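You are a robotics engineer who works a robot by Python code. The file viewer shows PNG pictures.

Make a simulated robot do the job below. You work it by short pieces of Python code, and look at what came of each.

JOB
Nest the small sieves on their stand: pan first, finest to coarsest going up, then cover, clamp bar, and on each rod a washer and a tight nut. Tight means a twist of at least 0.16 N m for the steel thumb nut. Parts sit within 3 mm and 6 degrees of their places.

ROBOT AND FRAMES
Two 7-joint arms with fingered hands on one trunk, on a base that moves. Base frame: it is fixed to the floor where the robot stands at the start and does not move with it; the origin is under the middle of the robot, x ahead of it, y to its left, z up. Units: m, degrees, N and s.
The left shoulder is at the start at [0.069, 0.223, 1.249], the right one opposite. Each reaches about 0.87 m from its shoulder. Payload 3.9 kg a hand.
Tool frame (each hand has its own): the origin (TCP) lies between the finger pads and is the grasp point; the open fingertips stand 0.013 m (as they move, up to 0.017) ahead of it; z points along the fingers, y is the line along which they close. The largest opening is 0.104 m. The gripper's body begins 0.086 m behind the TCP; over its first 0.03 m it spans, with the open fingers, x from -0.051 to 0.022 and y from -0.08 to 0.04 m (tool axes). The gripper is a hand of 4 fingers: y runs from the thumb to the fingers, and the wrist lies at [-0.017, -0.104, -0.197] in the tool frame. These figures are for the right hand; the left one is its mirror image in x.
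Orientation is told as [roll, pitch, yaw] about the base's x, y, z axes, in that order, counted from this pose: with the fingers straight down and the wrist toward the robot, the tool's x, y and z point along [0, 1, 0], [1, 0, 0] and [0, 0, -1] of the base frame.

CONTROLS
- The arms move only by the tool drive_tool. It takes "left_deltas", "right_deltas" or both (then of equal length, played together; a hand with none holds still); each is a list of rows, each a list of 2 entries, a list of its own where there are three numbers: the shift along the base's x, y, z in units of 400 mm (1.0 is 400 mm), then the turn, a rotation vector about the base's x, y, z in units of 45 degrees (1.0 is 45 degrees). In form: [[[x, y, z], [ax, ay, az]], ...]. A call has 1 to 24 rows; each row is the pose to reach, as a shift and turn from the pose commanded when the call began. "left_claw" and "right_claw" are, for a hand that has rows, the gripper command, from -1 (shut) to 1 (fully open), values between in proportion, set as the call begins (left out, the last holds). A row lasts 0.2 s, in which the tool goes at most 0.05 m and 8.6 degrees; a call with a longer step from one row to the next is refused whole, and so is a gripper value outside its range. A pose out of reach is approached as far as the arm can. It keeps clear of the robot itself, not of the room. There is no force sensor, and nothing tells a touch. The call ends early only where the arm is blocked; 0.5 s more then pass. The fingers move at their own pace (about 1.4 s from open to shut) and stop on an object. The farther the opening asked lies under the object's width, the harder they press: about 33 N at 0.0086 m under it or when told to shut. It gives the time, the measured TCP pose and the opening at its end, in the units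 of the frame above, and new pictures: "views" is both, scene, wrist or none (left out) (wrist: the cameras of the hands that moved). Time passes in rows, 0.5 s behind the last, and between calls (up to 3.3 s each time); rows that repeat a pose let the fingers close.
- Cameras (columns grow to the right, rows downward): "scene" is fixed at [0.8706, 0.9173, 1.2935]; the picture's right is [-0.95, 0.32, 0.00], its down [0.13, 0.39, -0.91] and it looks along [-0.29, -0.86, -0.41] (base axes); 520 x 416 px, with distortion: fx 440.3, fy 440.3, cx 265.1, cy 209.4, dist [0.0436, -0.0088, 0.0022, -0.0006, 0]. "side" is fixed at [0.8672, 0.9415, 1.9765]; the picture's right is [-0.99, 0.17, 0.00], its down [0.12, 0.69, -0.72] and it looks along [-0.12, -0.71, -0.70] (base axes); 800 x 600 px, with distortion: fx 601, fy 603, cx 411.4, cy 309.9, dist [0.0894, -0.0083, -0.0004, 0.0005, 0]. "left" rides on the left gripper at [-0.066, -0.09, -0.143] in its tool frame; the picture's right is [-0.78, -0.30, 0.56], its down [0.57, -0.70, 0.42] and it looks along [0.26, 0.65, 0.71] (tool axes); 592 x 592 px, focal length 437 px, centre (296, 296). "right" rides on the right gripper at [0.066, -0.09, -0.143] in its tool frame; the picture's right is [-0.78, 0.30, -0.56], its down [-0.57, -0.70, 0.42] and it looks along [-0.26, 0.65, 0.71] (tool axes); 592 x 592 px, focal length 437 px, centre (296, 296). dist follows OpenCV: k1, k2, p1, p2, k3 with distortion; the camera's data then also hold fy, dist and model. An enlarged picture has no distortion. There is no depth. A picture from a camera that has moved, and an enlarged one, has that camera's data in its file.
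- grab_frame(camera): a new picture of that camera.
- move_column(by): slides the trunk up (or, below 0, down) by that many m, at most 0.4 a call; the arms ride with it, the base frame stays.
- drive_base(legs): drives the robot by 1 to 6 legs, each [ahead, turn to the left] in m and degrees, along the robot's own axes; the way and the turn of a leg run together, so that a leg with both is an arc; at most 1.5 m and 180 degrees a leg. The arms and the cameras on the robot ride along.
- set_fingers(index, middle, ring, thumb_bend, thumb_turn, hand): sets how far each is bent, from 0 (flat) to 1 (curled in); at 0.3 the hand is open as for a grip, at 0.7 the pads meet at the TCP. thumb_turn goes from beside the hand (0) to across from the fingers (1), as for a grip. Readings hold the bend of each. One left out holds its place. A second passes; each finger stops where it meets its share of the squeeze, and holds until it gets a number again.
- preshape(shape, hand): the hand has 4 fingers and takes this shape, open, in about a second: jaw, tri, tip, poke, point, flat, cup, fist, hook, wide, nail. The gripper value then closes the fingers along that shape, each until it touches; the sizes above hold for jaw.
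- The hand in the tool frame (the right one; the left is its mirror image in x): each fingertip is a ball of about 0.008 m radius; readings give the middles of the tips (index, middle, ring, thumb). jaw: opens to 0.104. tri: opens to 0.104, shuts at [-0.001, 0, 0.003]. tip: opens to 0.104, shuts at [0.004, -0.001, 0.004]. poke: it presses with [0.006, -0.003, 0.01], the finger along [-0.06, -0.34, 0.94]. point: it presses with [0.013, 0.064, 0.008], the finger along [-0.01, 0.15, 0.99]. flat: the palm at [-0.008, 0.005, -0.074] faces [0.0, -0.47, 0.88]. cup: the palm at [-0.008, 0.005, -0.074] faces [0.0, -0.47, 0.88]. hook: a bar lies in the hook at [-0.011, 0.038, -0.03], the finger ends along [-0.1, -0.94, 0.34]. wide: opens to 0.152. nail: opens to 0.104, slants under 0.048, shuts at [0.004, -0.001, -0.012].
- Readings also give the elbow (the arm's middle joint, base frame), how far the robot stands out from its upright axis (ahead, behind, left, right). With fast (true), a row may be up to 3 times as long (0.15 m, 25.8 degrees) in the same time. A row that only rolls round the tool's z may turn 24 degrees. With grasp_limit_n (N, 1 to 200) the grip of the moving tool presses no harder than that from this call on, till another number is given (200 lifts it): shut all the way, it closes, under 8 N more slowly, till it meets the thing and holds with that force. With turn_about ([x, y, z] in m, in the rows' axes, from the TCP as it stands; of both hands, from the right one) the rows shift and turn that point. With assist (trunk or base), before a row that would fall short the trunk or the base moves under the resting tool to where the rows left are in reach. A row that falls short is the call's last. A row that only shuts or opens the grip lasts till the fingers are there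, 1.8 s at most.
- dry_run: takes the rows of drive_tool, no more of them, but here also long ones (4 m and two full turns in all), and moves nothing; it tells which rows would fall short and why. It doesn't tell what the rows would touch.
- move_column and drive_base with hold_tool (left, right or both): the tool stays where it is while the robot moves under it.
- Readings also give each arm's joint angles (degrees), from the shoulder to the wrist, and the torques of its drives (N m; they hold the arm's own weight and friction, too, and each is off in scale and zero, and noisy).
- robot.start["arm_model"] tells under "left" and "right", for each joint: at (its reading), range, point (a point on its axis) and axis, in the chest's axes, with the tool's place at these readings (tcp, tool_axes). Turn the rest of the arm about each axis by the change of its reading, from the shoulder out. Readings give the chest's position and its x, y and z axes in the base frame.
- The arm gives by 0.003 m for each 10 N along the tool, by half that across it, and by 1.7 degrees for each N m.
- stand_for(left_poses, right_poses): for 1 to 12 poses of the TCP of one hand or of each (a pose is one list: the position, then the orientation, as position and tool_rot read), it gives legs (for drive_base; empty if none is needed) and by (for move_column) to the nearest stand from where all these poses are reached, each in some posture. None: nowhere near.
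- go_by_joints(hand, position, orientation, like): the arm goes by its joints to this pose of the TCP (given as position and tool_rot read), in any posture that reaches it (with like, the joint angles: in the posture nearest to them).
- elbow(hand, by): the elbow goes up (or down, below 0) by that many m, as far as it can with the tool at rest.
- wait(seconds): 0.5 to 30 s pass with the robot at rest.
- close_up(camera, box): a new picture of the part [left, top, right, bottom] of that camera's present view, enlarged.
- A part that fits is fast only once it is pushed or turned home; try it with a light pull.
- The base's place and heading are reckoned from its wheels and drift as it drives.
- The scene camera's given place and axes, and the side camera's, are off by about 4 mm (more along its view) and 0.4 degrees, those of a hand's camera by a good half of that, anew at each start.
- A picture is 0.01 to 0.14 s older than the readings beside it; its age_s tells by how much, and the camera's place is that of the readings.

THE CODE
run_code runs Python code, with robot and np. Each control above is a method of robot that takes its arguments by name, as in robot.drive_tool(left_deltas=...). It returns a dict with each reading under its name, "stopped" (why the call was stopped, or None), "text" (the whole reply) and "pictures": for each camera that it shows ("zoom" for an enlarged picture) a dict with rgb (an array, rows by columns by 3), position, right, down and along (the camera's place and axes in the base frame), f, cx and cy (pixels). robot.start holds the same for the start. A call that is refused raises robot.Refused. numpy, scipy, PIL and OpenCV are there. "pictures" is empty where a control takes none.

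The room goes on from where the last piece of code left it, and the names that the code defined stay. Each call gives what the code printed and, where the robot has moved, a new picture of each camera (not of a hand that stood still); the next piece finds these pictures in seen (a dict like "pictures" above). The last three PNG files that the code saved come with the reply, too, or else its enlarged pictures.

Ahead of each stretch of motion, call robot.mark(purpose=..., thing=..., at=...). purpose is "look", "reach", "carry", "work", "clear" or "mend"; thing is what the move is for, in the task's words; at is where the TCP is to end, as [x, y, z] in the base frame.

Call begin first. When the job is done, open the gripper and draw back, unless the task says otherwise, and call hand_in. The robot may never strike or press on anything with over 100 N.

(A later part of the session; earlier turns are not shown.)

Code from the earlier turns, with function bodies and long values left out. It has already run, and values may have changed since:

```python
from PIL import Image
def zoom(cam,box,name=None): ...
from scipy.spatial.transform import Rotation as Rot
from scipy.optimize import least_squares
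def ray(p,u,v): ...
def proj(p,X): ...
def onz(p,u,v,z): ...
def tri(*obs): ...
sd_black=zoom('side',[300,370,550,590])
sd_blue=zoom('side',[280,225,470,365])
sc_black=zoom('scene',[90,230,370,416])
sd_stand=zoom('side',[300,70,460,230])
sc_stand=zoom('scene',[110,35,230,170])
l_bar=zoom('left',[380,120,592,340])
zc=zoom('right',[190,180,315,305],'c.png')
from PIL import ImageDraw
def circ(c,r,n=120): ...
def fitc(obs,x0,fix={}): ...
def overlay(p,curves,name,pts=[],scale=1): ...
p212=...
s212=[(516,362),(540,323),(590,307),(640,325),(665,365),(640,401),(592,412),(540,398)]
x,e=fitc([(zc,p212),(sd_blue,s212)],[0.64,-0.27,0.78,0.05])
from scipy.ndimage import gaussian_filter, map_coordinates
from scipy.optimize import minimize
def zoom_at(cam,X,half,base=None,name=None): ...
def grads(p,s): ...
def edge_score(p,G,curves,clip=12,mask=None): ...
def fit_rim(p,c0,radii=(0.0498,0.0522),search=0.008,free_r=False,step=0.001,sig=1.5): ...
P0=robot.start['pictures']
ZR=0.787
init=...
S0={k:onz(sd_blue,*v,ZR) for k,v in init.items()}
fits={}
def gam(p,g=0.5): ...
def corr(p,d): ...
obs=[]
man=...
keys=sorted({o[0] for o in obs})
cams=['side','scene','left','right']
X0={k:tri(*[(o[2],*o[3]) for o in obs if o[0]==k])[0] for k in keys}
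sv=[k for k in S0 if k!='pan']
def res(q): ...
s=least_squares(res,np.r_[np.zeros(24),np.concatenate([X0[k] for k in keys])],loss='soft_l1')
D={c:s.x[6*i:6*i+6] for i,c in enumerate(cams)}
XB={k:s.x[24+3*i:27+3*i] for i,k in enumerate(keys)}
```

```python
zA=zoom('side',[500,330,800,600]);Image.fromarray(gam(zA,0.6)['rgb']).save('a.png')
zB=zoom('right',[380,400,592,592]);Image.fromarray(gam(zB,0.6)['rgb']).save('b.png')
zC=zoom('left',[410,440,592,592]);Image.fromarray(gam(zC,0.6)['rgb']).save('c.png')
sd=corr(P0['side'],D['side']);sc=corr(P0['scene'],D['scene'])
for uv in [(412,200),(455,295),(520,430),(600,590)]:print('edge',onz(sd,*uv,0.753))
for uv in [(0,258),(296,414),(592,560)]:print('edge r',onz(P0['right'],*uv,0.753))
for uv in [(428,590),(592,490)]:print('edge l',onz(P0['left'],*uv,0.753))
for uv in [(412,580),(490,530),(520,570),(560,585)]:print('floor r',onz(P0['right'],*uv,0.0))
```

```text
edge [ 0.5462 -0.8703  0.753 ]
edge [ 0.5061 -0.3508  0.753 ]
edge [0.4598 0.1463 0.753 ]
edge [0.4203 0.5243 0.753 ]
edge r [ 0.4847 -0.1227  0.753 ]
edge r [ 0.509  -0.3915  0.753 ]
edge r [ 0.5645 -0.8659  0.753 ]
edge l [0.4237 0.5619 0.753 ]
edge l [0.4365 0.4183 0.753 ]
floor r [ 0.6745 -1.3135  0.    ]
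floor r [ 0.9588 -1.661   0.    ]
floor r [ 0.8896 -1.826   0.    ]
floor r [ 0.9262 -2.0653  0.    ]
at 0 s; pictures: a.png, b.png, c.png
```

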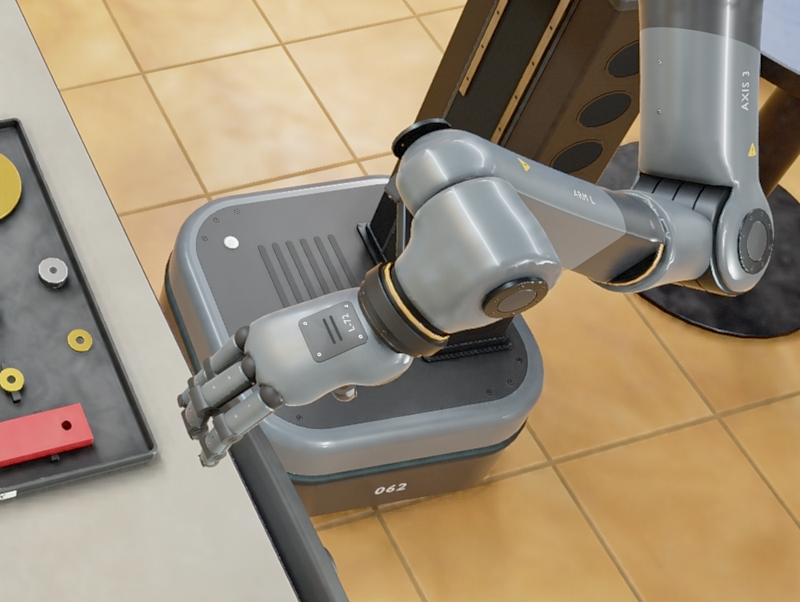

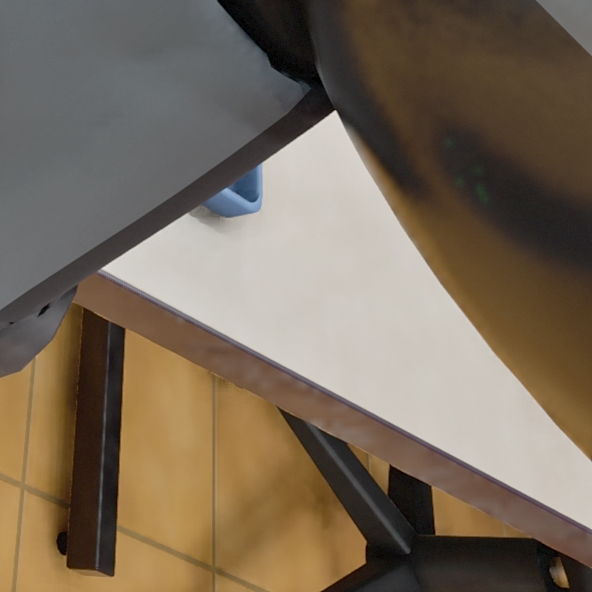

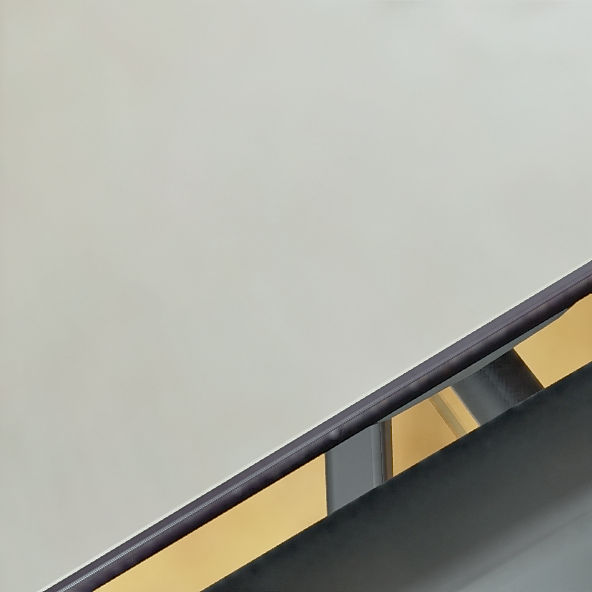

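```python
import time
R0=np.array([[0,1,0],[1,0,0],[0,0,-1.]]).T
def Rof(rpy): return Rot.from_euler('xyz',rpy,degrees=True).as_matrix()@R0
def rpyof(R): return Rot.from_matrix(R@R0.T).as_euler('xyz',degrees=True)
AM=robot.start['arm_model']['right']
def fk(q,full=False):
    R=np.eye(3);t=np.zeros(3);pts=[]
    for i in range(7):
        p=np.array(AM['point'][i]);pts.append(R@p+t)
        Ri=Rot.from_rotvec(np.array(AM['axis'][i])/np.linalg.norm(AM['axis'][i])*np.radians(q[i]-AM['at'][i])).as_matrix()
        t=R@(p-Ri@p)+t;R=R@Ri
    P=R@np.array(AM['tcp'])+t;Rt=R@np.array(AM['tool_axes']).T
    return (P,Rt,pts) if full else (P,Rt)
lo,hi=np.array(AM['range']).T
def ik(P,R,base,q0,w=0.0005):
    Rb=Rot.from_euler('z',base[2],degrees=True).as_matrix();Pc=Rb.T@(np.array(P)-[base[0],base[1],base[3]]);Rc=Rb.T@R
    def f(q):
        p,r=fk(q);return np.r_[(p-Pc)*100,Rot.from_matrix(r@Rc.T).as_rotvec()*30,(q-q0)*w]
    s=least_squares(f,np.clip(q0,lo+3,hi-3),bounds=(lo+2,hi-2));p,r,pts=fk(s.x,True)
    return s.x,np.linalg.norm(p-Pc),Rb@pts[3]+[base[0],base[1],base[3]]
qn=np.array([20,40,0,100,0,-60,0.])
for name,base,L in [('A',(0.21,-0.36,5,1.15),[('stand',(0.714,-0.877,0.81),23),('pre',(0.604,-0.924,0.84),23),('standtop',(0.714,-0.877,1.2),23),('pre top',(0.604,-0.924,1.15),23),('far0',(0.744,-0.949,1.16),-60),('far1',(0.744,-0.949,1.16),40),('near0',(0.683,-0.805,1.16),-60),('near1',(0.683,-0.805,1.16),60),('1.18',(0.882,-0.258,0.78),56),('212',(0.627,-0.274,0.78),56),('600',(0.643,-0.532,0.78),56),('600',(0.643,-0.532,0.78),-33),('300',(0.899,-0.515,0.78),56),('63',(0.763,-0.394,0.78),56),('63',(0.763,-0.394,0.78),-33)]),
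   ('B',(0.21,-0.36,75,1.15),[('pan',(0.674,0.214,0.785),70),('150',(0.846,0.10,0.78),55),('425',(0.735,0.087,0.78),70),('2',(0.853,0.224,0.78),60)]),
   ('B2',(0.25,-0.22,85,1.15),[('bar',(0.663,0.371,0.775),94),('nut1',(0.805,0.346,0.77),60),('w1',(0.623,0.307,0.77),94)])]:
    for n,P,yaw in L:
        q,e,el=ik(P,Rof([0,0,yaw]),base,qn);print(name,n,yaw,q.round(0),round(e,4),el.round(2))
print('chair',tri((sd,588,520),(sc,386,328)))
print('round table foot',onz(sd,740,440,0.02),onz(sd,795,455,0.02),onz(sd,790,400,0.02))
for z in (0.72,0.9,1.05):print('round table top edge',onz(sd,785,352,z))
for uv in [(563,440),(700,490),(605,545),(600,412)]:print('base',onz(sd,*uv,0.28))
```

```text
A stand 23 [ -1.  35.  33.  96.  56. -84. -39.] 0.0 [ 0.34 -0.75  0.92]
A pre 23 [-10.  31.  50. 105.  62. -96. -46.] 0.0 [ 0.28 -0.75  0.91]
A standtop 23 [  29.   75.   32.   88.   81. -113.  -14.] 0.0 [ 0.42 -0.84  1.12]
A pre top 23 [  -6.   71.   63.  100.   91. -113.  -19.] 0.0 [ 0.32 -0.86  1.08]
A far0 -60 [  30.   72.   15.   91.   34. -113.   49.] 0.0 [ 0.44 -0.83  1.1 ]
A far1 40 [  48.   78.   14.   55.   81. -113.  -48.] 0.0 [ 0.46 -0.83  1.17]
A near0 -60 [  69.    5.   46.  107.  -64. -113.   -7.] 0.0 [ 0.59 -0.53  1.07]
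A near1 60 [  17.   78.   34.   94.  109. -113.  -34.] 0.0 [ 0.39 -0.85  1.12]
A 1.18 56 [ 46.  -2. -20.  59.  30. -64. -21.] 0.0 [ 0.52 -0.5   0.96]
A 212 56 [  8.  15. -47. 119.  13. -76.   5.] 0.0 [ 0.36 -0.62  0.87]
A 600 56 [-13.  39. -11. 133.  50. -71. -22.] 0.0 [ 0.28 -0.76  0.92]
A 600 -33 [-17.   5. -28. 126. -35. -88.  55.] 0.0 [ 0.24 -0.59  0.87]
A 300 56 [ 35.  19.  -6.  72.  47. -76. -42.] 0.0 [ 0.51 -0.63  0.94]
A 63 56 [ 16.  21. -25. 107.  37. -74. -15.] 0.0 [ 0.42 -0.65  0.89]
A 63 -33 [ 13.  -7. -29.  92. -35. -92.  66.] 0.0 [ 0.38 -0.52  0.88]
B pan 70 [ 25.  17.  -5.  82.  11. -69.  15.] 0.0 [ 0.55 -0.22  0.91]
B 150 55 [ 16.  28.  10.  83.  17. -67.  13.] 0.0 [ 0.6  -0.28  0.92]
B 425 70 [  5.  25.   4. 102.  20. -71.   8.] 0.0 [ 0.58 -0.33  0.89]
B 2 60 [ 44.  29.   1.  44.  20. -54.   7.] 0.0 [ 0.61 -0.16  1.  ]
B2 bar 94 [ 16.  27.  -0.  90.  30. -68.  -4.] 0.0 [ 0.61 -0.07  0.91]
B2 nut1 60 [ 17.  27.  10.  79.  13. -66.  17.] 0.0 [ 0.62 -0.06  0.92]
B2 w1 94 [  3.  26.  -3. 107.  26. -70.   2.] 0.0 [ 0.61 -0.14  0.89]
chair (array([0.401 , 0.3621, 0.7307]), [0.0268, 0.0268])
round table foot [-0.5765 -0.158   0.02  ] [-0.7309 -0.0703  0.02  ] [-0.8679 -0.2993  0.02  ]
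round table top edge [-0.3344 -0.0056  0.72  ]
round table top edge [-0.1623  0.1301  0.9   ]
round table top edge [-0.019   0.2431  1.05  ]
base [ 0.1755 -0.1005  0.28  ]
base [-0.1676  0.1333  0.28  ]
base [0.184  0.2504 0.28  ]
base [ 0.0116 -0.1872  0.28  ]
at 0 s; pictures: none, as the robot has not moved
```

```python
z=zoom('side',[460,150,600,270],'a.png')
z=zoom('scene',[240,40,350,150],'b.png')
z=zoom('side',[640,100,800,500]);Image.fromarray(gam(z,0.6)['rgb']).save('c.png')
```

```text
at 0 s; pictures: a.png, b.png, c.png
```

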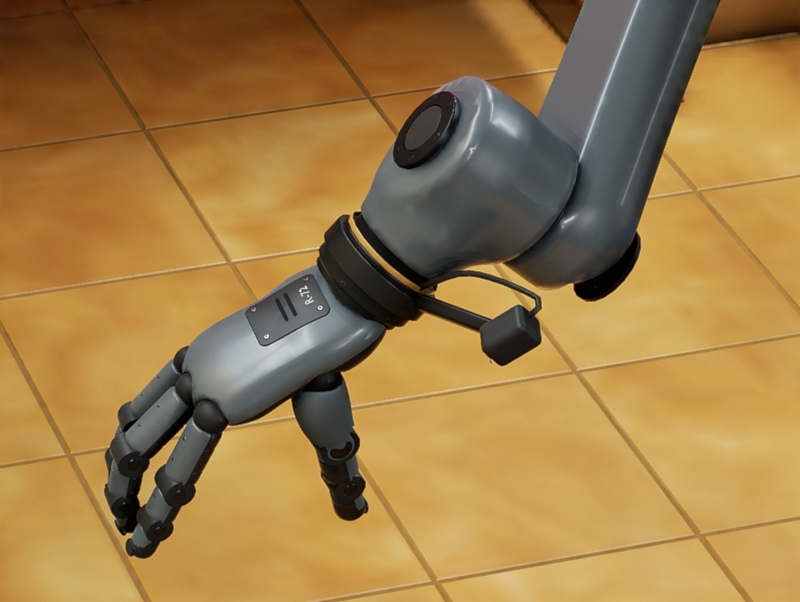

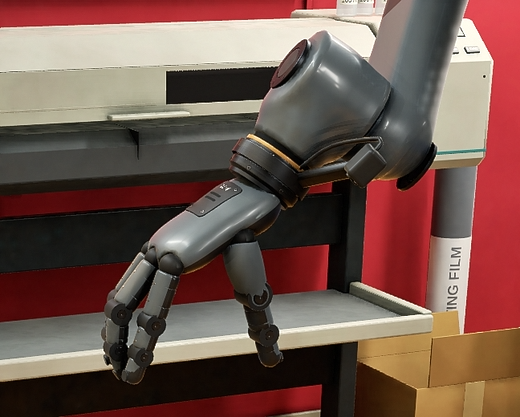

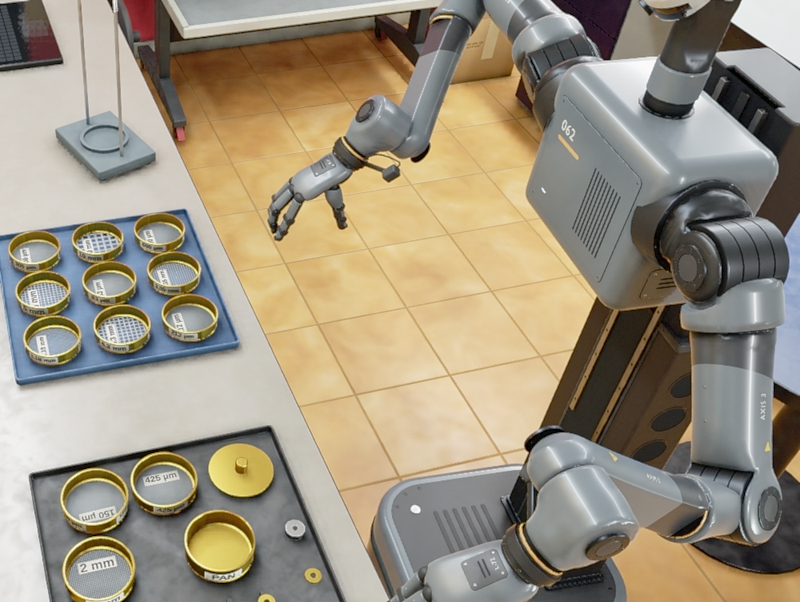

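```python
ST={'r':robot.start}
def upd(r):
    ST['r']=r
    if r.get('stopped'):print('STOPPED:',r['stopped'])
    return r
def pose(r=None):
    r=r or ST['r'];return np.array(r['right_position'],float),Rof(r['right_tool_rot'])
def show(r=None):
    r=r or ST['r']
    print('t',r['clock'],'pos',r['right_position'],'rot',r['right_tool_rot'],'open',r['right_opening'],'base',r['robot x, y, heading'],'chest z',r['chest position'][2])
    print('  q',r['right_joint angles'],'elbow',r['right_elbow'],'bend',r['right_bend'])
robot.mark(purpose='reach',thing='pan',at=[0.674,0.214,0.785])
r=upd(robot.drive_base(legs=[[0.2,0],[0,97],[-0.35,0]]))
print(r['text'])
```

```text
clock: 8.0
left_position: [-0.2915, 0.0954, 1.0082]
left_tool_rot: [0.0, 0.0, 94.1]
left_opening: 0.1037
left_shape: jaw
left_bend: [0.3, 0.3, 0.3, 0.3, 0.98]
left_fingertips: [[-0.0121, 0.059, 0.003], [0.0111, 0.0597, 0.0042], [0.0362, 0.0596, 0.0002], [0.0001, -0.0597, 0.0004]]
left_joint angles: [-1.4, 38.3, 25.1, 116.7, 45.0, -87.6, -1.4]
left_joint torques: [8.01, 11.93, 4.94, 5.41, -0.73, 0.87, -0.06]
left_elbow: [-0.1894, -0.292, 1.0313]
right_position: [0.4858, 0.081, 0.9452]
right_tool_rot: [0.0, 0.1, 94.1]
right_opening: 0.1036
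right_shape: jaw
right_bend: [0.3, 0.3, 0.3, 0.3, 0.98]
right_fingertips: [[0.0123, 0.0592, 0.0031], [-0.0108, 0.0599, 0.0042], [-0.035, 0.0594, -0.0003], [0.0, -0.0596, 0.0013]]
right_joint angles: [-26.1, 99.4, -12.1, 143.7, 21.1, -45.2, 80.9]
right_joint torques: [4.86, 7.87, 7.24, 2.43, -1.17, 0.13, -0.01]
right_elbow: [0.7343, -0.2496, 1.2846]
trunk travel left (down, up): [-0.702, 0.238]
robot x, y, heading: [0.2301, -0.351, 94.2]
stands out: [0.562, 0.242, 0.538, 0.583]
chest position: [0.2297, -0.3524, 1.2491]
chest axes: [[-0.0727, 0.9974, 0.0009], [-0.9974, -0.0727, 0.0], [0.0001, -0.0009, 1.0]]
at 8 s; pictures: scene, right, left, side
```

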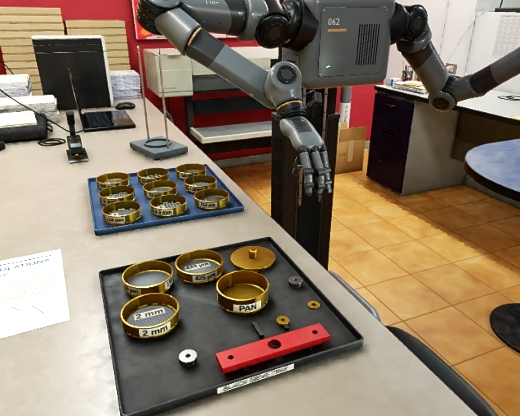

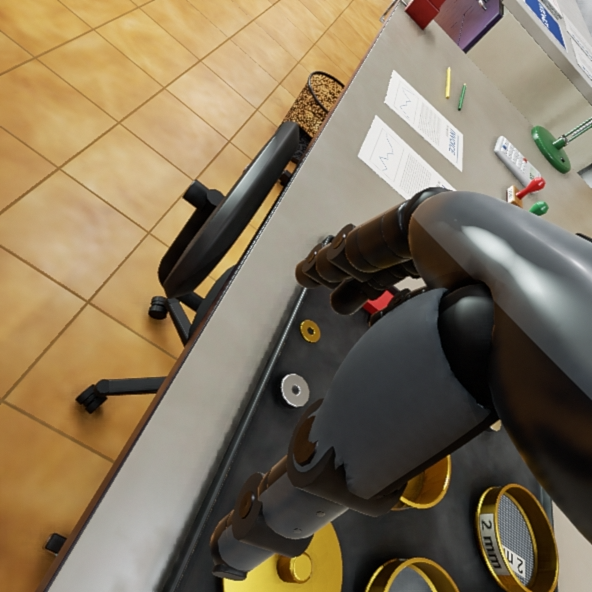

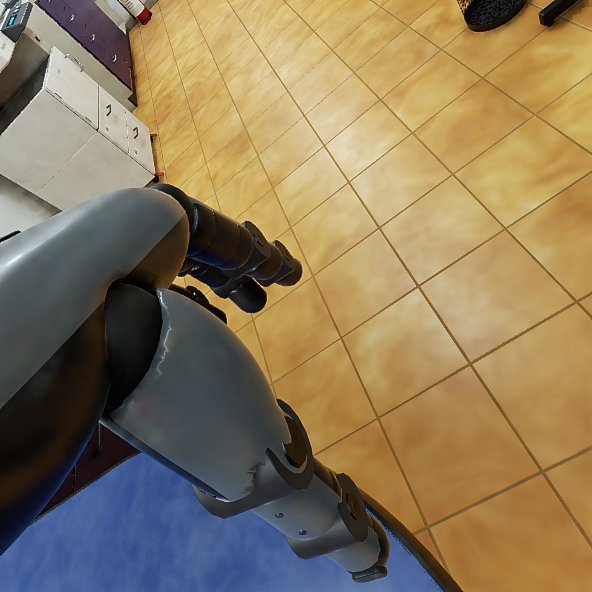

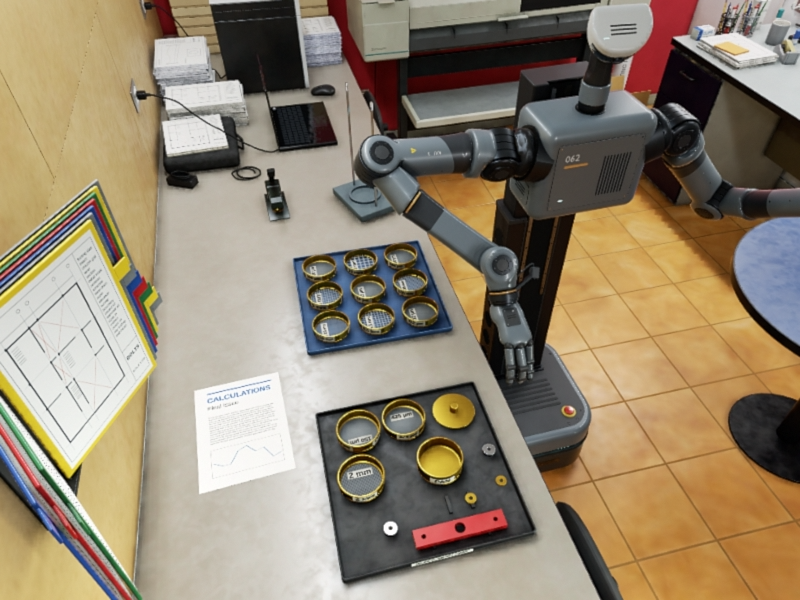

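```python
pr=seen['right']
print({k:v for k,v in pr.items() if k!='rgb'})
za=zoom('right',[250,305,350,415],'a.png');zb=zoom('right',[215,470,345,592],'b.png')
print(onz(pr,310,331,XB['w2'][2]),XB['w2'],onz(pr,294,390,XB['nut2'][2]),XB['nut2'])
z=zoom('right',[460,470,582,592]);c,rr,s=fit_rim(z,XB['2'],search=0.02,step=0.001,free_r=True);print(c,rr,s,XB['2'])
overlay(z,[circ(c,rr[0]),circ(c,rr[1])],'c.png')
```

```text
{'position': array([ 0.4267, -0.0148,  1.0884]), 'right': array([0.752 , 0.351 , 0.5579]), 'down': array([ 0.6221, -0.6577, -0.4248]), 'along': array([ 0.2178,  0.6666, -0.713 ]), 'f': 437.3, 'cx': 296.0, 'cy': 296.0, 'age_s': 0.12}
[0.557  0.2646 0.7625] [0.5456 0.2734 0.7625] [0.5624 0.1894 0.7738] [0.5527 0.1975 0.7738]
[0.867  0.2097 0.7895] [0.0488 0.0522] 0.8655926771077773 [0.8531 0.2241 0.7895]
at 8 s; pictures: a.png, b.png, c.png
```

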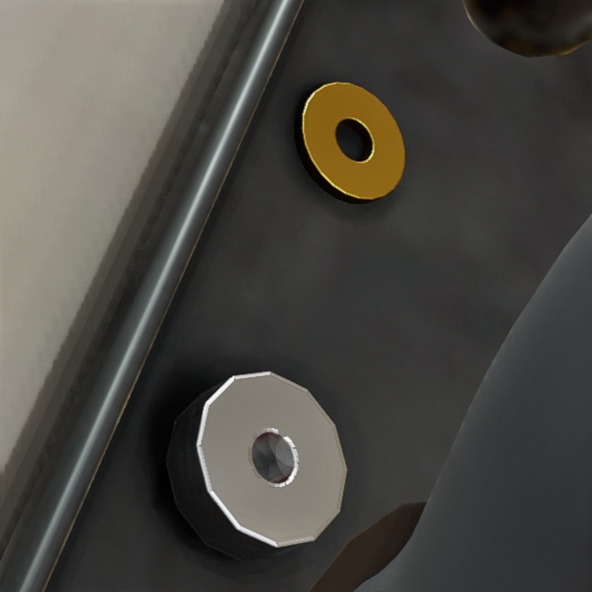

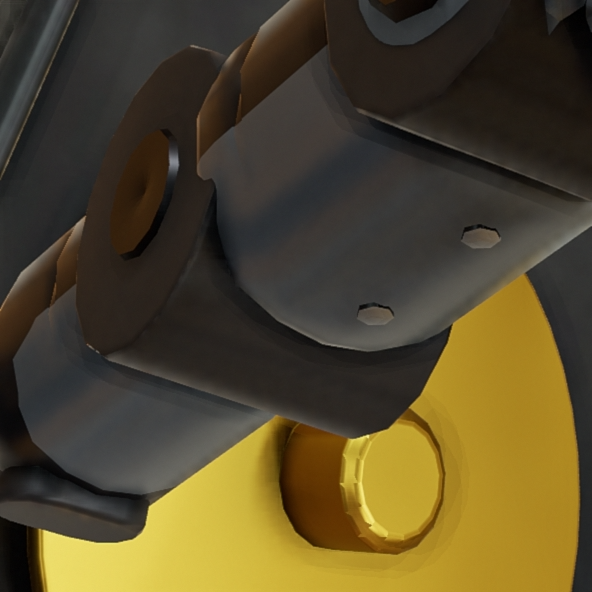

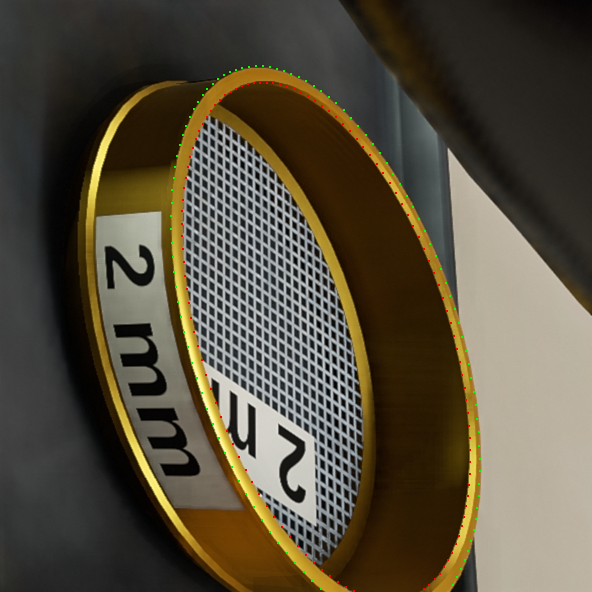

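```python
from scipy.spatial.transform import Slerp
def dense(wps,blend=0.06):
    # wps: list of (pos,R[,blend]); corners rounded with quadratic Beziers
    P=[np.array(w[0],float) for w in wps];n=len(P)
    sl=Slerp(np.arange(n),Rot.from_matrix([w[1] for w in wps]))
    pts=[np.r_[P[0],0]]
    for i in range(1,n):
        A=np.r_[P[i-1],i-1];B=np.r_[P[i],i]
        if i<n-1:
            C=np.r_[P[i+1],i+1];b=wps[i][2] if len(wps[i])>2 else blend
            fa=min(0.5 if i>1 else 0.9,b/max(np.linalg.norm(P[i]-P[i-1]),1e-6));fc=min(0.5 if i<n-2 else 0.9,b/max(np.linalg.norm(P[i+1]-P[i]),1e-6))
            a=B+(A-B)*fa;c=B+(C-B)*fc
            pts+=list(np.linspace(pts[-1],a,40)[1:])
            for t in np.linspace(0,1,40)[1:]:pts.append((1-t)**2*a+2*t*(1-t)*B+t*t*c)
        else: pts+=list(np.linspace(pts[-1],B,40)[1:])
    pts=np.array(pts);return pts[:,:3],sl(np.clip(pts[:,3],0,n-1))
def plan(wps,v=0.042,w=7.5,acc=0.35,endv=0.12,blend=0.06,startv=None):
    P,Rr=dense(wps,blend)
    ds=np.maximum(np.linalg.norm(np.diff(P,axis=0),axis=1)/v,np.degrees((Rr[1:]*Rr[:-1].inv()).magnitude())/w)+1e-9
    s=np.r_[0,np.cumsum(ds)];L=s[-1]
    for n in range(1,200):
        k=np.arange(n);st=np.minimum(1,np.minimum((startv or acc)+acc*k,endv+acc*(n-1-k)))
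        if st.sum()>=L:break
    t=np.cumsum(st)/st.sum()*L
    Pp=np.c_[[np.interp(t,s,P[:,k]) for k in range(3)]].T
    Rp=Slerp(s,Rr)(np.clip(t,0,L))
    return [(Pp[i],Rp[i].as_matrix()) for i in range(n)]
def rows_of(path,start):
    p0,Rs=start
    return [[list(map(float,(p-p0)/0.4)),list(map(float,np.degrees(Rot.from_matrix(R@Rs.T).as_rotvec())/45))] for p,R in path]
def run_path(path,start,claw=None,**kw):
    nch=int(np.ceil(len(path)/24));sz=int(np.ceil(len(path)/nch))
    for i in range(0,len(path),sz):
        ch=path[i:i+sz];a=dict(right_deltas=rows_of(ch,start),**kw)
        if claw is not None and i==0:a['right_claw']=float(claw)
        r=upd(robot.drive_tool(**a));start=ch[-1]
        if r.get('stopped'):break
    return r
def go(wps,claw=None,dry=False,pk={},**kw):
    st=pose();path=plan([st]+list(wps),**pk)
    if dry:
        idx=np.unique(np.linspace(0,len(path)-1,min(24,len(path))).round().astype(int))
        r=robot.dry_run(right_deltas=rows_of([path[i] for i in idx],st));print(len(path),'rows:',r['text']);return path
    return run_path(path,st,claw,**kw)
Y=lambda y:Rof([0,0,y])
cw=lambda o:o/0.152*2-1
pan=np.array([0.685,0.2034,0.798])
W=[((0.63,0.17,0.90),Y(78)),(pan+[0,0,0.04],Y(72))]
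go(W,dry=True)
r=upd(robot.preshape(shape='wide',hand='right'));print(r['right_opening'],r['right_fingertips'],r['right_bend'])
r=go(W,claw=cw(0.126));show();print(r['right_fingertips'])
```

```text
9 rows: every row is in reach
right fingertips at the last pose, as now bent (base frame): [[0.692, 0.263, 0.834], [0.714, 0.257, 0.833], [0.737, 0.249, 0.837], [0.666, 0.146, 0.836]]
0.1484 [[0.0143, 0.0823, -0.0133], [-0.0113, 0.081, -0.0123], [-0.037, 0.0805, -0.0127], [-0.0004, -0.0825, -0.0131]] [0.14, 0.17, 0.16, 0.0, 0.96]
t 11.0 pos [0.6866, 0.2036, 0.8361] rot [0.3, 0.2, 72.2] open 0.1266 base [0.2301, -0.3509, 94.2] chest z 1.2489
  q [0.0, 76.3, -31.2, 99.5, 31.6, -39.2, 65.1] elbow [0.7204, -0.2221, 1.1643] bend [0.24, 0.24, 0.23, 0.0, 0.97]
[[0.0133, 0.0701, -0.0043], [-0.0108, 0.0713, -0.003], [-0.036, 0.071, -0.0058], [0.0007, -0.0722, -0.0039]]
at 11 s; pictures: scene, right, side
```

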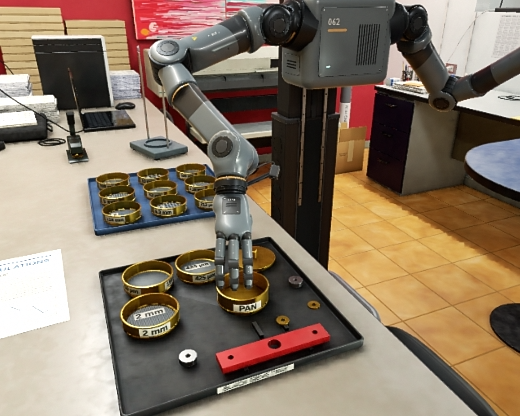

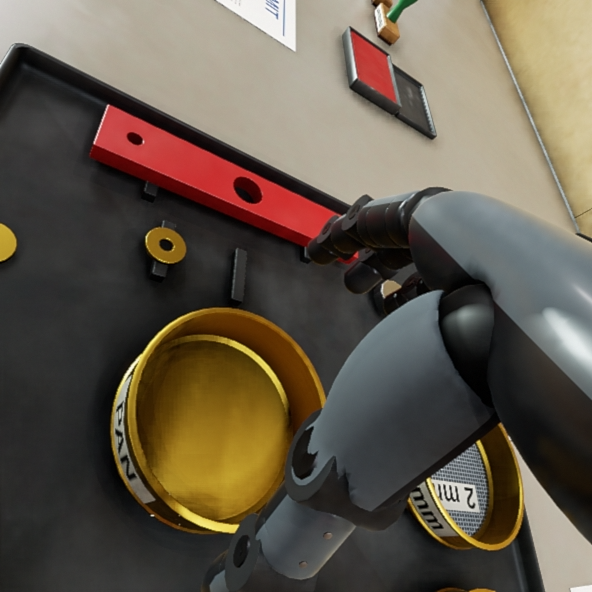

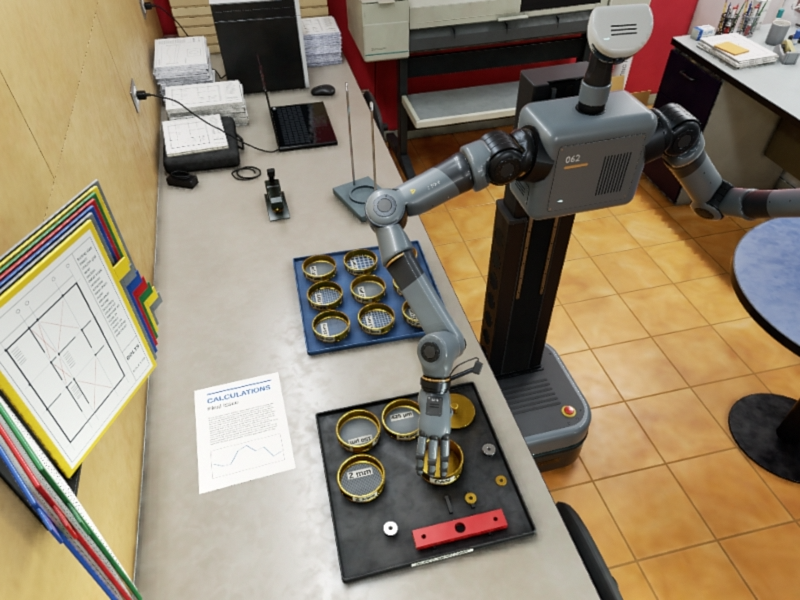

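```python
LOG=[]
def shot(tag,box=None,name=None):
    p=robot.grab_frame(camera='right')['pictures']['right'] if box is None else zoom('right',box)
    p=dict(p);p['tool']=pose();p['tag']=tag;LOG.append(p)
    if name:Image.fromarray(p['rgb']).save(name)
    return p
pf=shot('pan_pre_full')
pz=shot('pan_pre',[100,295,350,545],'a.png')
z=shot('pan_edge',[105,360,205,460],'b.png')
z=shot('w1',[125,205,205,285],'c.png')
```

```text
at 11 s; pictures: a.png, b.png, c.png
```

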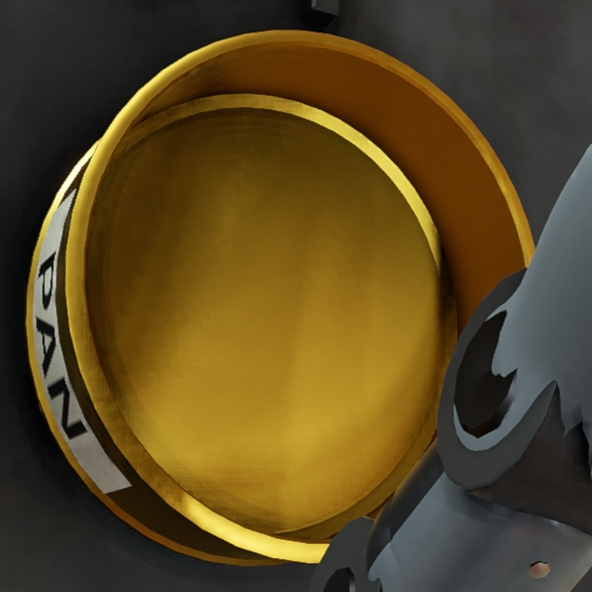

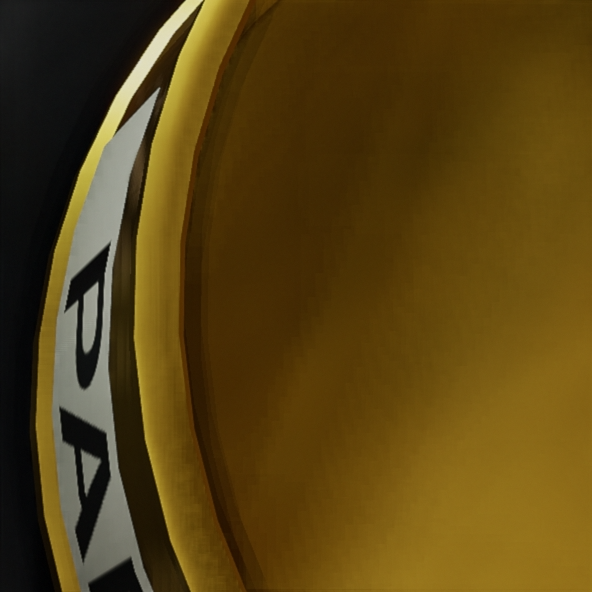

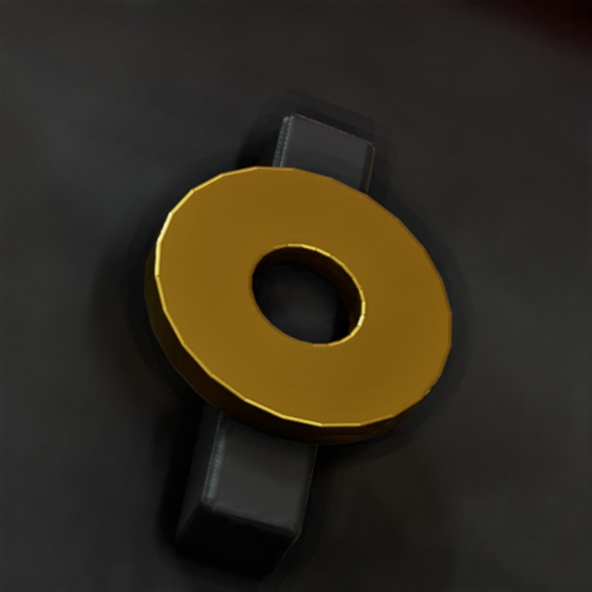

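```python
RM,RT=0.0503,0.0017
def ring3(c,r,tilt=(0,0),n=144):
    t=np.linspace(0,2*np.pi,n,endpoint=False);L=np.c_[r*np.cos(t),r*np.sin(t),np.zeros(n)]
    return Rot.from_rotvec([tilt[0],tilt[1],0]).apply(L)+c
def ring_uv(p,c,r,tilt=(0,0),n=144):
    X=ring3(c,r,tilt,n);uv=proj(p,X);tg=np.roll(uv,-1,0)-np.roll(uv,1,0);nn=np.c_[tg[:,1],-tg[:,0]];nn/=np.linalg.norm(nn,axis=1)[:,None]
    if np.mean(np.sum(nn*(uv-uv.mean(0)),1))<0:nn=-nn
    rel=X-p['position'];d=rel@np.array(p['along'])
    xy=(uv-[p['cx'],p['cy']])/p['f']
    sc=p['f']/d*np.sqrt(1+np.sum(xy*nn,1)**2)
    return uv,nn,sc
def goldness(p):
    I=gaussian_filter(p['rgb'].astype(float),(0.8,0.8,0));R_,G_,B_=I[...,0],I[...,1],I[...,2]
    return (R_>55)&(R_-B_>0.42*R_)&(G_>0.55*R_)&(G_<1.05*R_)
def samp(I,uv): return map_coordinates(I,[uv[...,1],uv[...,0]],order=1,mode='constant')
def logI(p,s): return gaussian_filter(np.sqrt(p['rgb'].astype(float)+4)*16,(s,s,0))
def ring_coarse(p,c0,R=None,t=None,search=(0.01,0.01,0),step=0.001,keep=None,tilt=(0,0)):
    R=R or RM;t=t or RT;c0=np.array(c0,float)
    uv,nn,sc=ring_uv(p,c0,R,tilt,72);s=max(1,np.median(sc)*0.0004);I=logI(p,s)[...,:2].sum(2)/2;gm=goldness(p).astype(float)
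    gy,gx=np.gradient(I);best=(-1,None);ax=[np.arange(-a,a+1e-9,step) for a in search]
    for dz in ax[2]:
      for dx in ax[0]:
        for dy in ax[1]:
            c=c0+[dx,dy,dz];uv,nn,sc=ring_uv(p,c,R,tilt,72);m=samp(gm,uv)
            if keep is not None:m=m*keep(uv)
            e=0
            for sg in(1,-1):
                q=uv+nn*(sg*t*sc)[:,None];g=-sg*(samp(gx,q)*nn[:,0]+samp(gy,q)*nn[:,1])*s
                e=e+np.tanh(np.maximum(g,-0.3*g)/6)
            v=np.mean(m*e)/2
            if v>best[0]:best=(v,c)
    return best[1],best[0]
def ring_edges(p,c,R,t,tilt,win,keep=None,n=144,sides=(1,-1),I=None,gm=None):
    uv,nn,sc=ring_uv(p,c,R,tilt,n);H,W=p['rgb'].shape[:2];out=[]
    ok=(samp(gm,uv)>0.9)&(uv[:,0]>6)&(uv[:,0]<W-7)&(uv[:,1]>6)&(uv[:,1]<H-7)
    if keep is not None:ok&=keep(uv)>0
    k=np.linspace(-1,1,41)
    for sg in sides:
        off=(sg*t+k[None,:]*win)*sc[:,None];q=uv[:,None,:]+nn[:,None,:]*off[...,None]
        V=np.stack([samp(I[...,j],q) for j in range(3)],-1);g=np.linalg.norm(np.gradient(V,axis=1),axis=2)/(win*sc[:,None]/20)
        j=np.argmax(g*np.exp(-k**2*0.7),1)
        for i in np.where(ok&(j>1)&(j<39)&(g[np.arange(n),j]>3))[0]:
            a,b,d=g[i,j[i]-1:j[i]+2];dj=np.clip(0.5*(a-d)/(a-2*b+d-1e-9),-1,1)
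            out.append((i,sg,*(uv[i]+nn[i]*(sg*t+(k[j[i]]+dj/20)*win)*sc[i])))
    return np.array(out)
def ring_fit(ps,c0,free='xyz',R=None,t=None,tilt=(0,0),keep=None,wins=(0.0012,0.0008,0.0005),name=None,quiet=False,sides=(1,-1)):
    if isinstance(ps,dict):ps=[ps]
    x=np.r_[c0,R or RM,t or RT,tilt].astype(float);idx=['xyzRtab'.index(f) for f in free]
    pre=[(logI(p,1.0),goldness(p).astype(float)) for p in ps]
    for win in wins:
        E=[ring_edges(p,x[:3],x[3],x[4],x[5:],win,keep,I=I,gm=gm,sides=sides) for p,(I,gm) in zip(ps,pre)]
        def res(q):
            y=x.copy();y[idx]=q;o=[]
            for p,e in zip(ps,E):
                uv,nn,sc=ring_uv(p,y[:3],y[3],y[5:]);i=e[:,0].astype(int)
                o.append((np.sum((e[:,2:]-uv[i])*nn[i],1)/sc[i]-e[:,1]*y[4])*1e3)
            return np.concatenate(o)
        s=least_squares(res,x[idx],loss='cauchy',f_scale=0.12,x_scale=1e-3);x[idx]=s.x
    inl=np.abs(s.fun)<0.25
    if not quiet:print('ring',x[:3].round(5),'R %.5f t %.5f'%(x[3],x[4]),'tilt',np.degrees(x[5:]).round(2),'inl %d/%d'%(inl.sum(),len(inl)),'rms %.3f'%np.sqrt(np.mean(s.fun[inl]**2)))
    if name:
        p=ps[0];im=Image.fromarray(p['rgb']);d=ImageDraw.Draw(im);uv,nn,sc=ring_uv(p,x[:3],x[3],x[5:])
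        for u,v in uv:d.rectangle([u-.6,v-.6,u+.6,v+.6],fill='blue')
        for e,g in zip(E[0],inl):d.rectangle([e[2]-.6,e[3]-.6,e[2]+.6,e[3]+.6],fill='lime' if g else 'red')
        im.save(name)
    ring_fit.inl=int(inl.sum())
    return x
t0=time.time()
c,s=ring_coarse(pz,pan-[0,0,0.0017],search=(0.006,0.006,0));print(c,s,time.time()-t0)
x=ring_fit(pz,c,'xyRt',name='a.png')
x=ring_fit(pz,x[:3],'xyzt');x=ring_fit(pz,x[:3],'xyztab')
z2=shot('2mm',[400,410,545,555]);c,s=ring_coarse(z2,[0.865,0.21,0.788],search=(0.008,0.008,0));x=ring_fit(z2,c,'xyRt',name='b.png')
for key in [('212','right'),('6.3','right'),('1.18','right'),('2','left')]:
    cc,z=fits[key];x=ring_fit(z,cc-[0,0,0.0],'xyRt')
print(onz(pf,166,245,XB['w1'][2]),XB['w1'],onz(pf,134,138,XB['h2'][2]),XB['h2'],onz(pf,248,190,XB['hc'][2]),XB['hc'])
```

```text
[0.683  0.2034 0.7963] 0.6822117518151213 0.17847180366516113
ring [0.683  0.2032 0.7963] R 0.05007 t 0.00149 tilt [0. 0.] inl 190/210 rms 0.078
ring [0.6834 0.2035 0.7955] R 0.05030 t 0.00149 tilt [0. 0.] inl 190/210 rms 0.078
ring [0.6832 0.2032 0.7965] R 0.05030 t 0.00149 tilt [-0.7   0.34] inl 197/207 rms 0.067
ring [0.8641 0.208  0.788 ] R 0.05023 t 0.00130 tilt [0. 0.] inl 137/161 rms 0.128
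ring [ 0.6313 -0.2744  0.787 ] R 0.05061 t 0.00136 tilt [0. 0.] inl 236/249 rms 0.081
ring [ 0.7599 -0.2667  0.787 ] R 0.05061 t 0.00128 tilt [0. 0.] inl 229/248 rms 0.097
ring [ 0.8886 -0.2589  0.787 ] R 0.05058 t 0.00116 tilt [0. 0.] inl 246/284 rms 0.121
ring [0.8548 0.2228 0.787 ] R 0.05064 t 0.00134 tilt [0. 0.] inl 234/260 rms 0.111
[0.6364 0.2964 0.7691] [0.6234 0.3067 0.7691] [0.6006 0.3565 0.7774] [0.5857 0.3656 0.7774] [0.6784 0.3599 0.7775] [0.6633 0.3714 0.7775]
at 11 s; pictures: a.png, b.png
```

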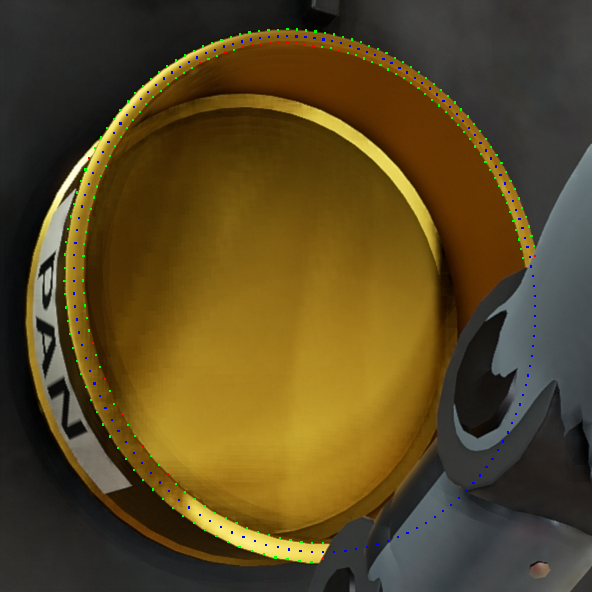

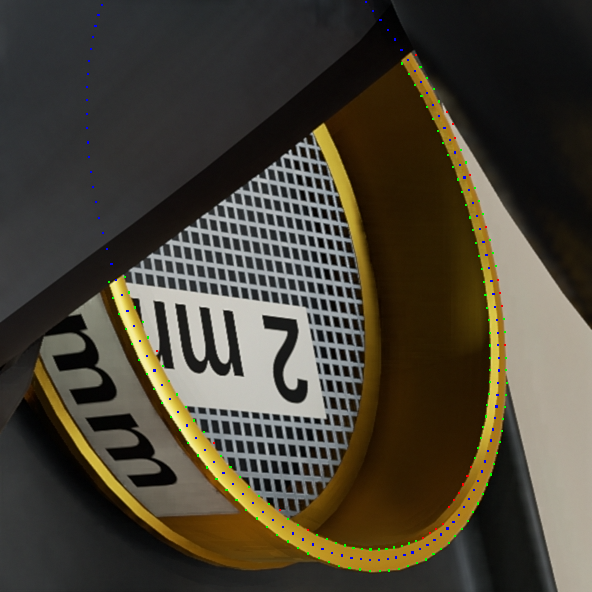

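```python
RM,RT=0.0504,0.0015
x=ring_fit(pz,[0.6834,0.2035,0.7955],'xyz');c=x[:3]
r=go([(c+[0,0,-0.009],Y(72))],pk=dict(v=0.025));show()
def grip(claw,lim=None,n=1):
    kw={} if lim is None else dict(grasp_limit_n=lim)
    return upd(robot.drive_tool(right_deltas=[[[0,0,0],[0,0,0]]]*n,right_claw=float(claw),**kw))
pa=shot('pan_at',[90,240,390,540]);xa=ring_fit(pa,c,'xyz')
r=grip(-1,18);show();print(r['right_fingertips'])
pb=shot('pan_grip',[90,240,390,540]);cc,s=ring_coarse(pb,c,search=(0.005,0.005,0.002));xb=ring_fit(pb,cc,'xyzab',name='a.png')
P,R=pose();print('in tool',R.T@(xb[:3]-P))
```

```text
ring [0.6836 0.2036 0.7951] R 0.05040 t 0.00150 tilt [0. 0.] inl 192/209 rms 0.081
t 12.4 pos [0.6824, 0.2022, 0.7878] rot [-0.4, -0.2, 71.8] open 0.1266 base [0.2301, -0.3509, 94.2] chest z 1.251
  q [1.2, 68.4, -34.5, 92.5, 23.4, -37.1, 66.8] elbow [0.7075, -0.2179, 1.1304] bend [0.24, 0.24, 0.23, 0.0, 0.97]
ring [0.6832 0.2044 0.792 ] R 0.05040 t 0.00150 tilt [0. 0.] inl 120/142 rms 0.096
t 13.9 pos [0.6825, 0.2033, 0.7884] rot [-0.3, -0.3, 71.7] open 0.1046 base [0.2301, -0.3509, 94.2] chest z 1.251
  q [1.1, 68.4, -34.4, 92.5, 23.2, -37.1, 66.9] elbow [0.7075, -0.2179, 1.1304] bend [0.31, 0.36, 0.36, 0.13, 0.97]
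[[0.0123, 0.0571, 0.003], [-0.0112, 0.0517, 0.003], [-0.0342, 0.0509, 0.0014], [-0.0003, -0.0658, -0.0025]]
ring [0.6817 0.1971 0.7958] R 0.05040 t 0.00150 tilt [-0.82  0.1 ] inl 122/127 rms 0.074
in tool [-0.0012 -0.0061 -0.0074]
at 14 s; pictures: scene, right, side, a.png
```

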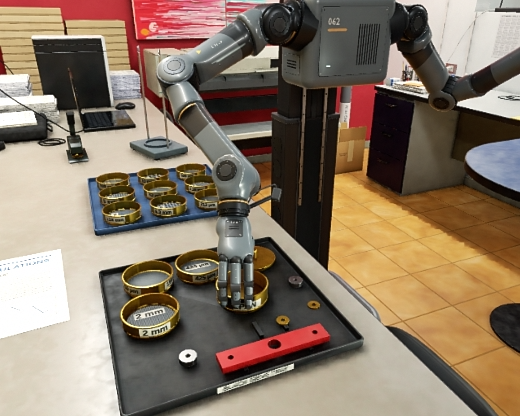

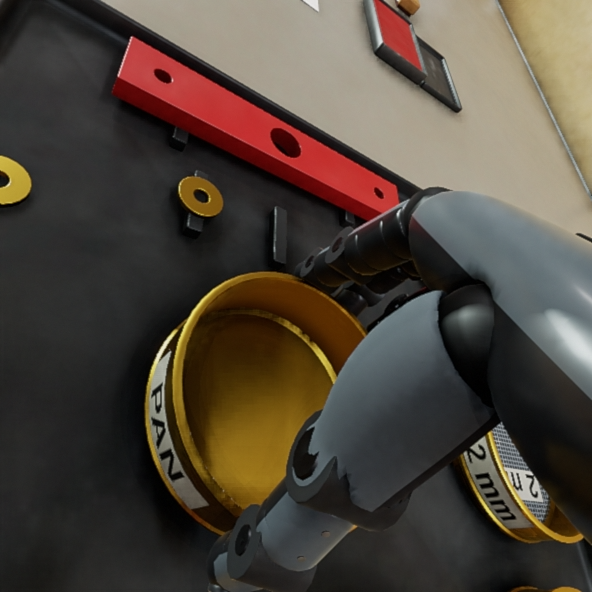

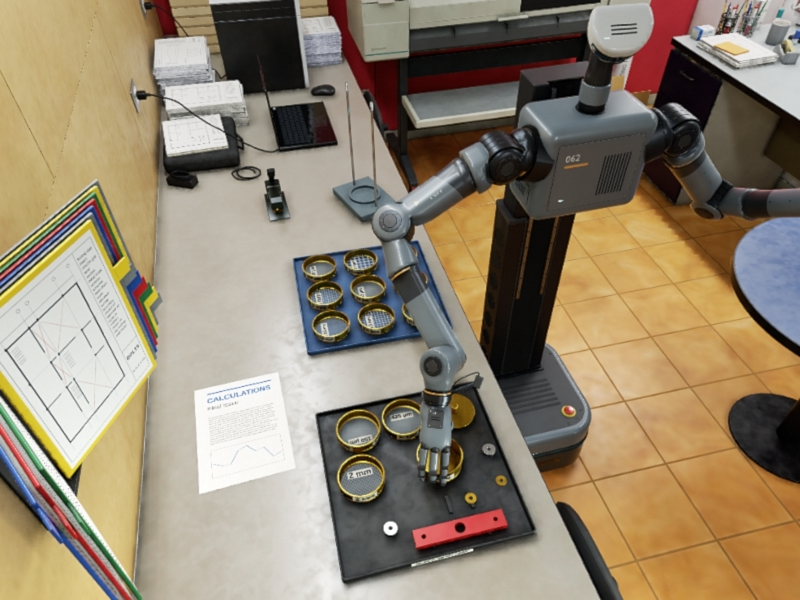

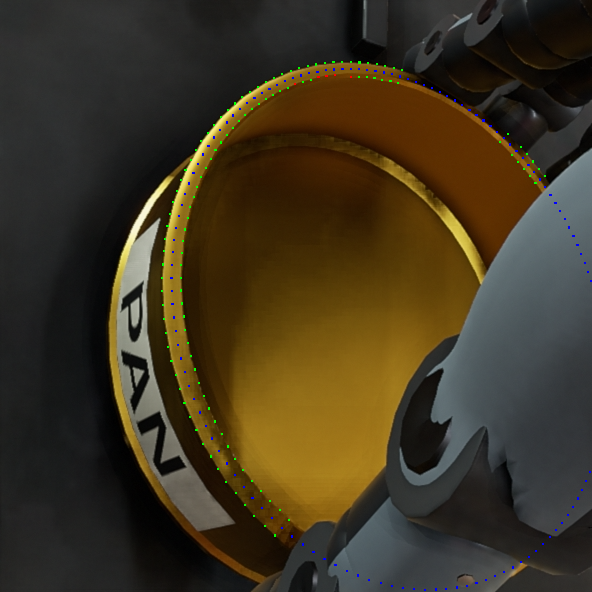

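```python
z=shot('tips',[280,230,400,350]);Image.fromarray(gam(z,0.5)['rgb']).save('a.png')
z=zoom('scene',[205,250,280,320],'b.png')
z=zoom('side',[400,425,480,495],'c.png')
```

```text
at 14 s; pictures: a.png, b.png, c.png
```

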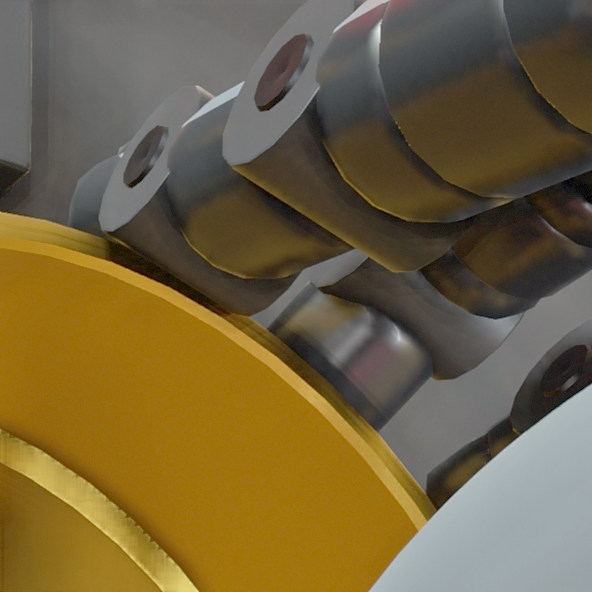

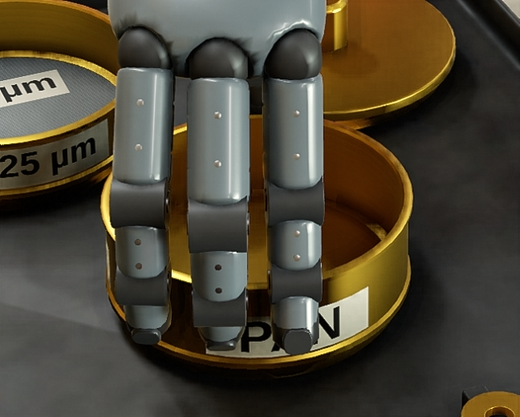

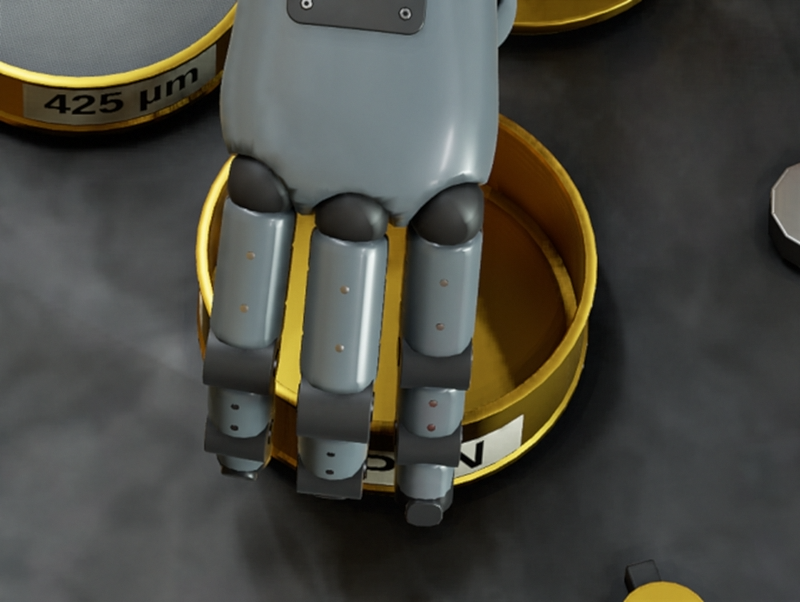

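```python
robot.mark(purpose='carry',thing='pan',at=[0.714,-0.877,0.815])
P,R=pose()
W=[(P+[0,0,0.055],R,0.03),((0.56,0.025,0.88),Y(88))]
r=go(W,pk=dict(startv=0.2));show();print(r['right_fingertips'])
def held(prior=(0,-0.005,-0.0075),name=None,search=0.005,free='xyzab',quiet=False):
    p=shot('held',[100,230,410,540]);P,R=p['tool']
    cc,s=ring_coarse(p,P+R@np.array(prior),search=(search,search,0.003));x=ring_fit(p,cc,free,name=name,quiet=quiet)
    n=Rot.from_rotvec([x[5],x[6],0]).apply([0,0,1]);h=R.T@(x[:3]-P);nt=R.T@n
    print('held: in tool',h,'axis in tool',nt);return h,nt
h,nt=held(name='a.png')
```

```text
t 16.3 pos [0.5596, 0.025, 0.8805] rot [-0.3, 0.0, 88.0] open 0.0915 base [0.2301, -0.3509, 94.2] chest z 1.2491
  q [-55.1, 85.7, 0.4, 136.9, 2.8, -36.8, 81.4] elbow [0.7348, -0.3342, 1.2554] bend [0.33, 0.35, 0.39, 0.36, 0.98]
[[0.012, 0.0555, 0.0034], [-0.0112, 0.054, 0.0045], [-0.0339, 0.0485, 0.0006], [-0.0007, -0.0612, 0.0014]]
ring [0.5612 0.0218 0.8869] R 0.05040 t 0.00150 tilt [ 0.34 -0.1 ] inl 110/119 rms 0.088
held: in tool [-0.0017 -0.0031 -0.0064] axis in tool [-0.0037 -0.006  -1.    ]
at 16 s; pictures: scene, right, side, a.png
```

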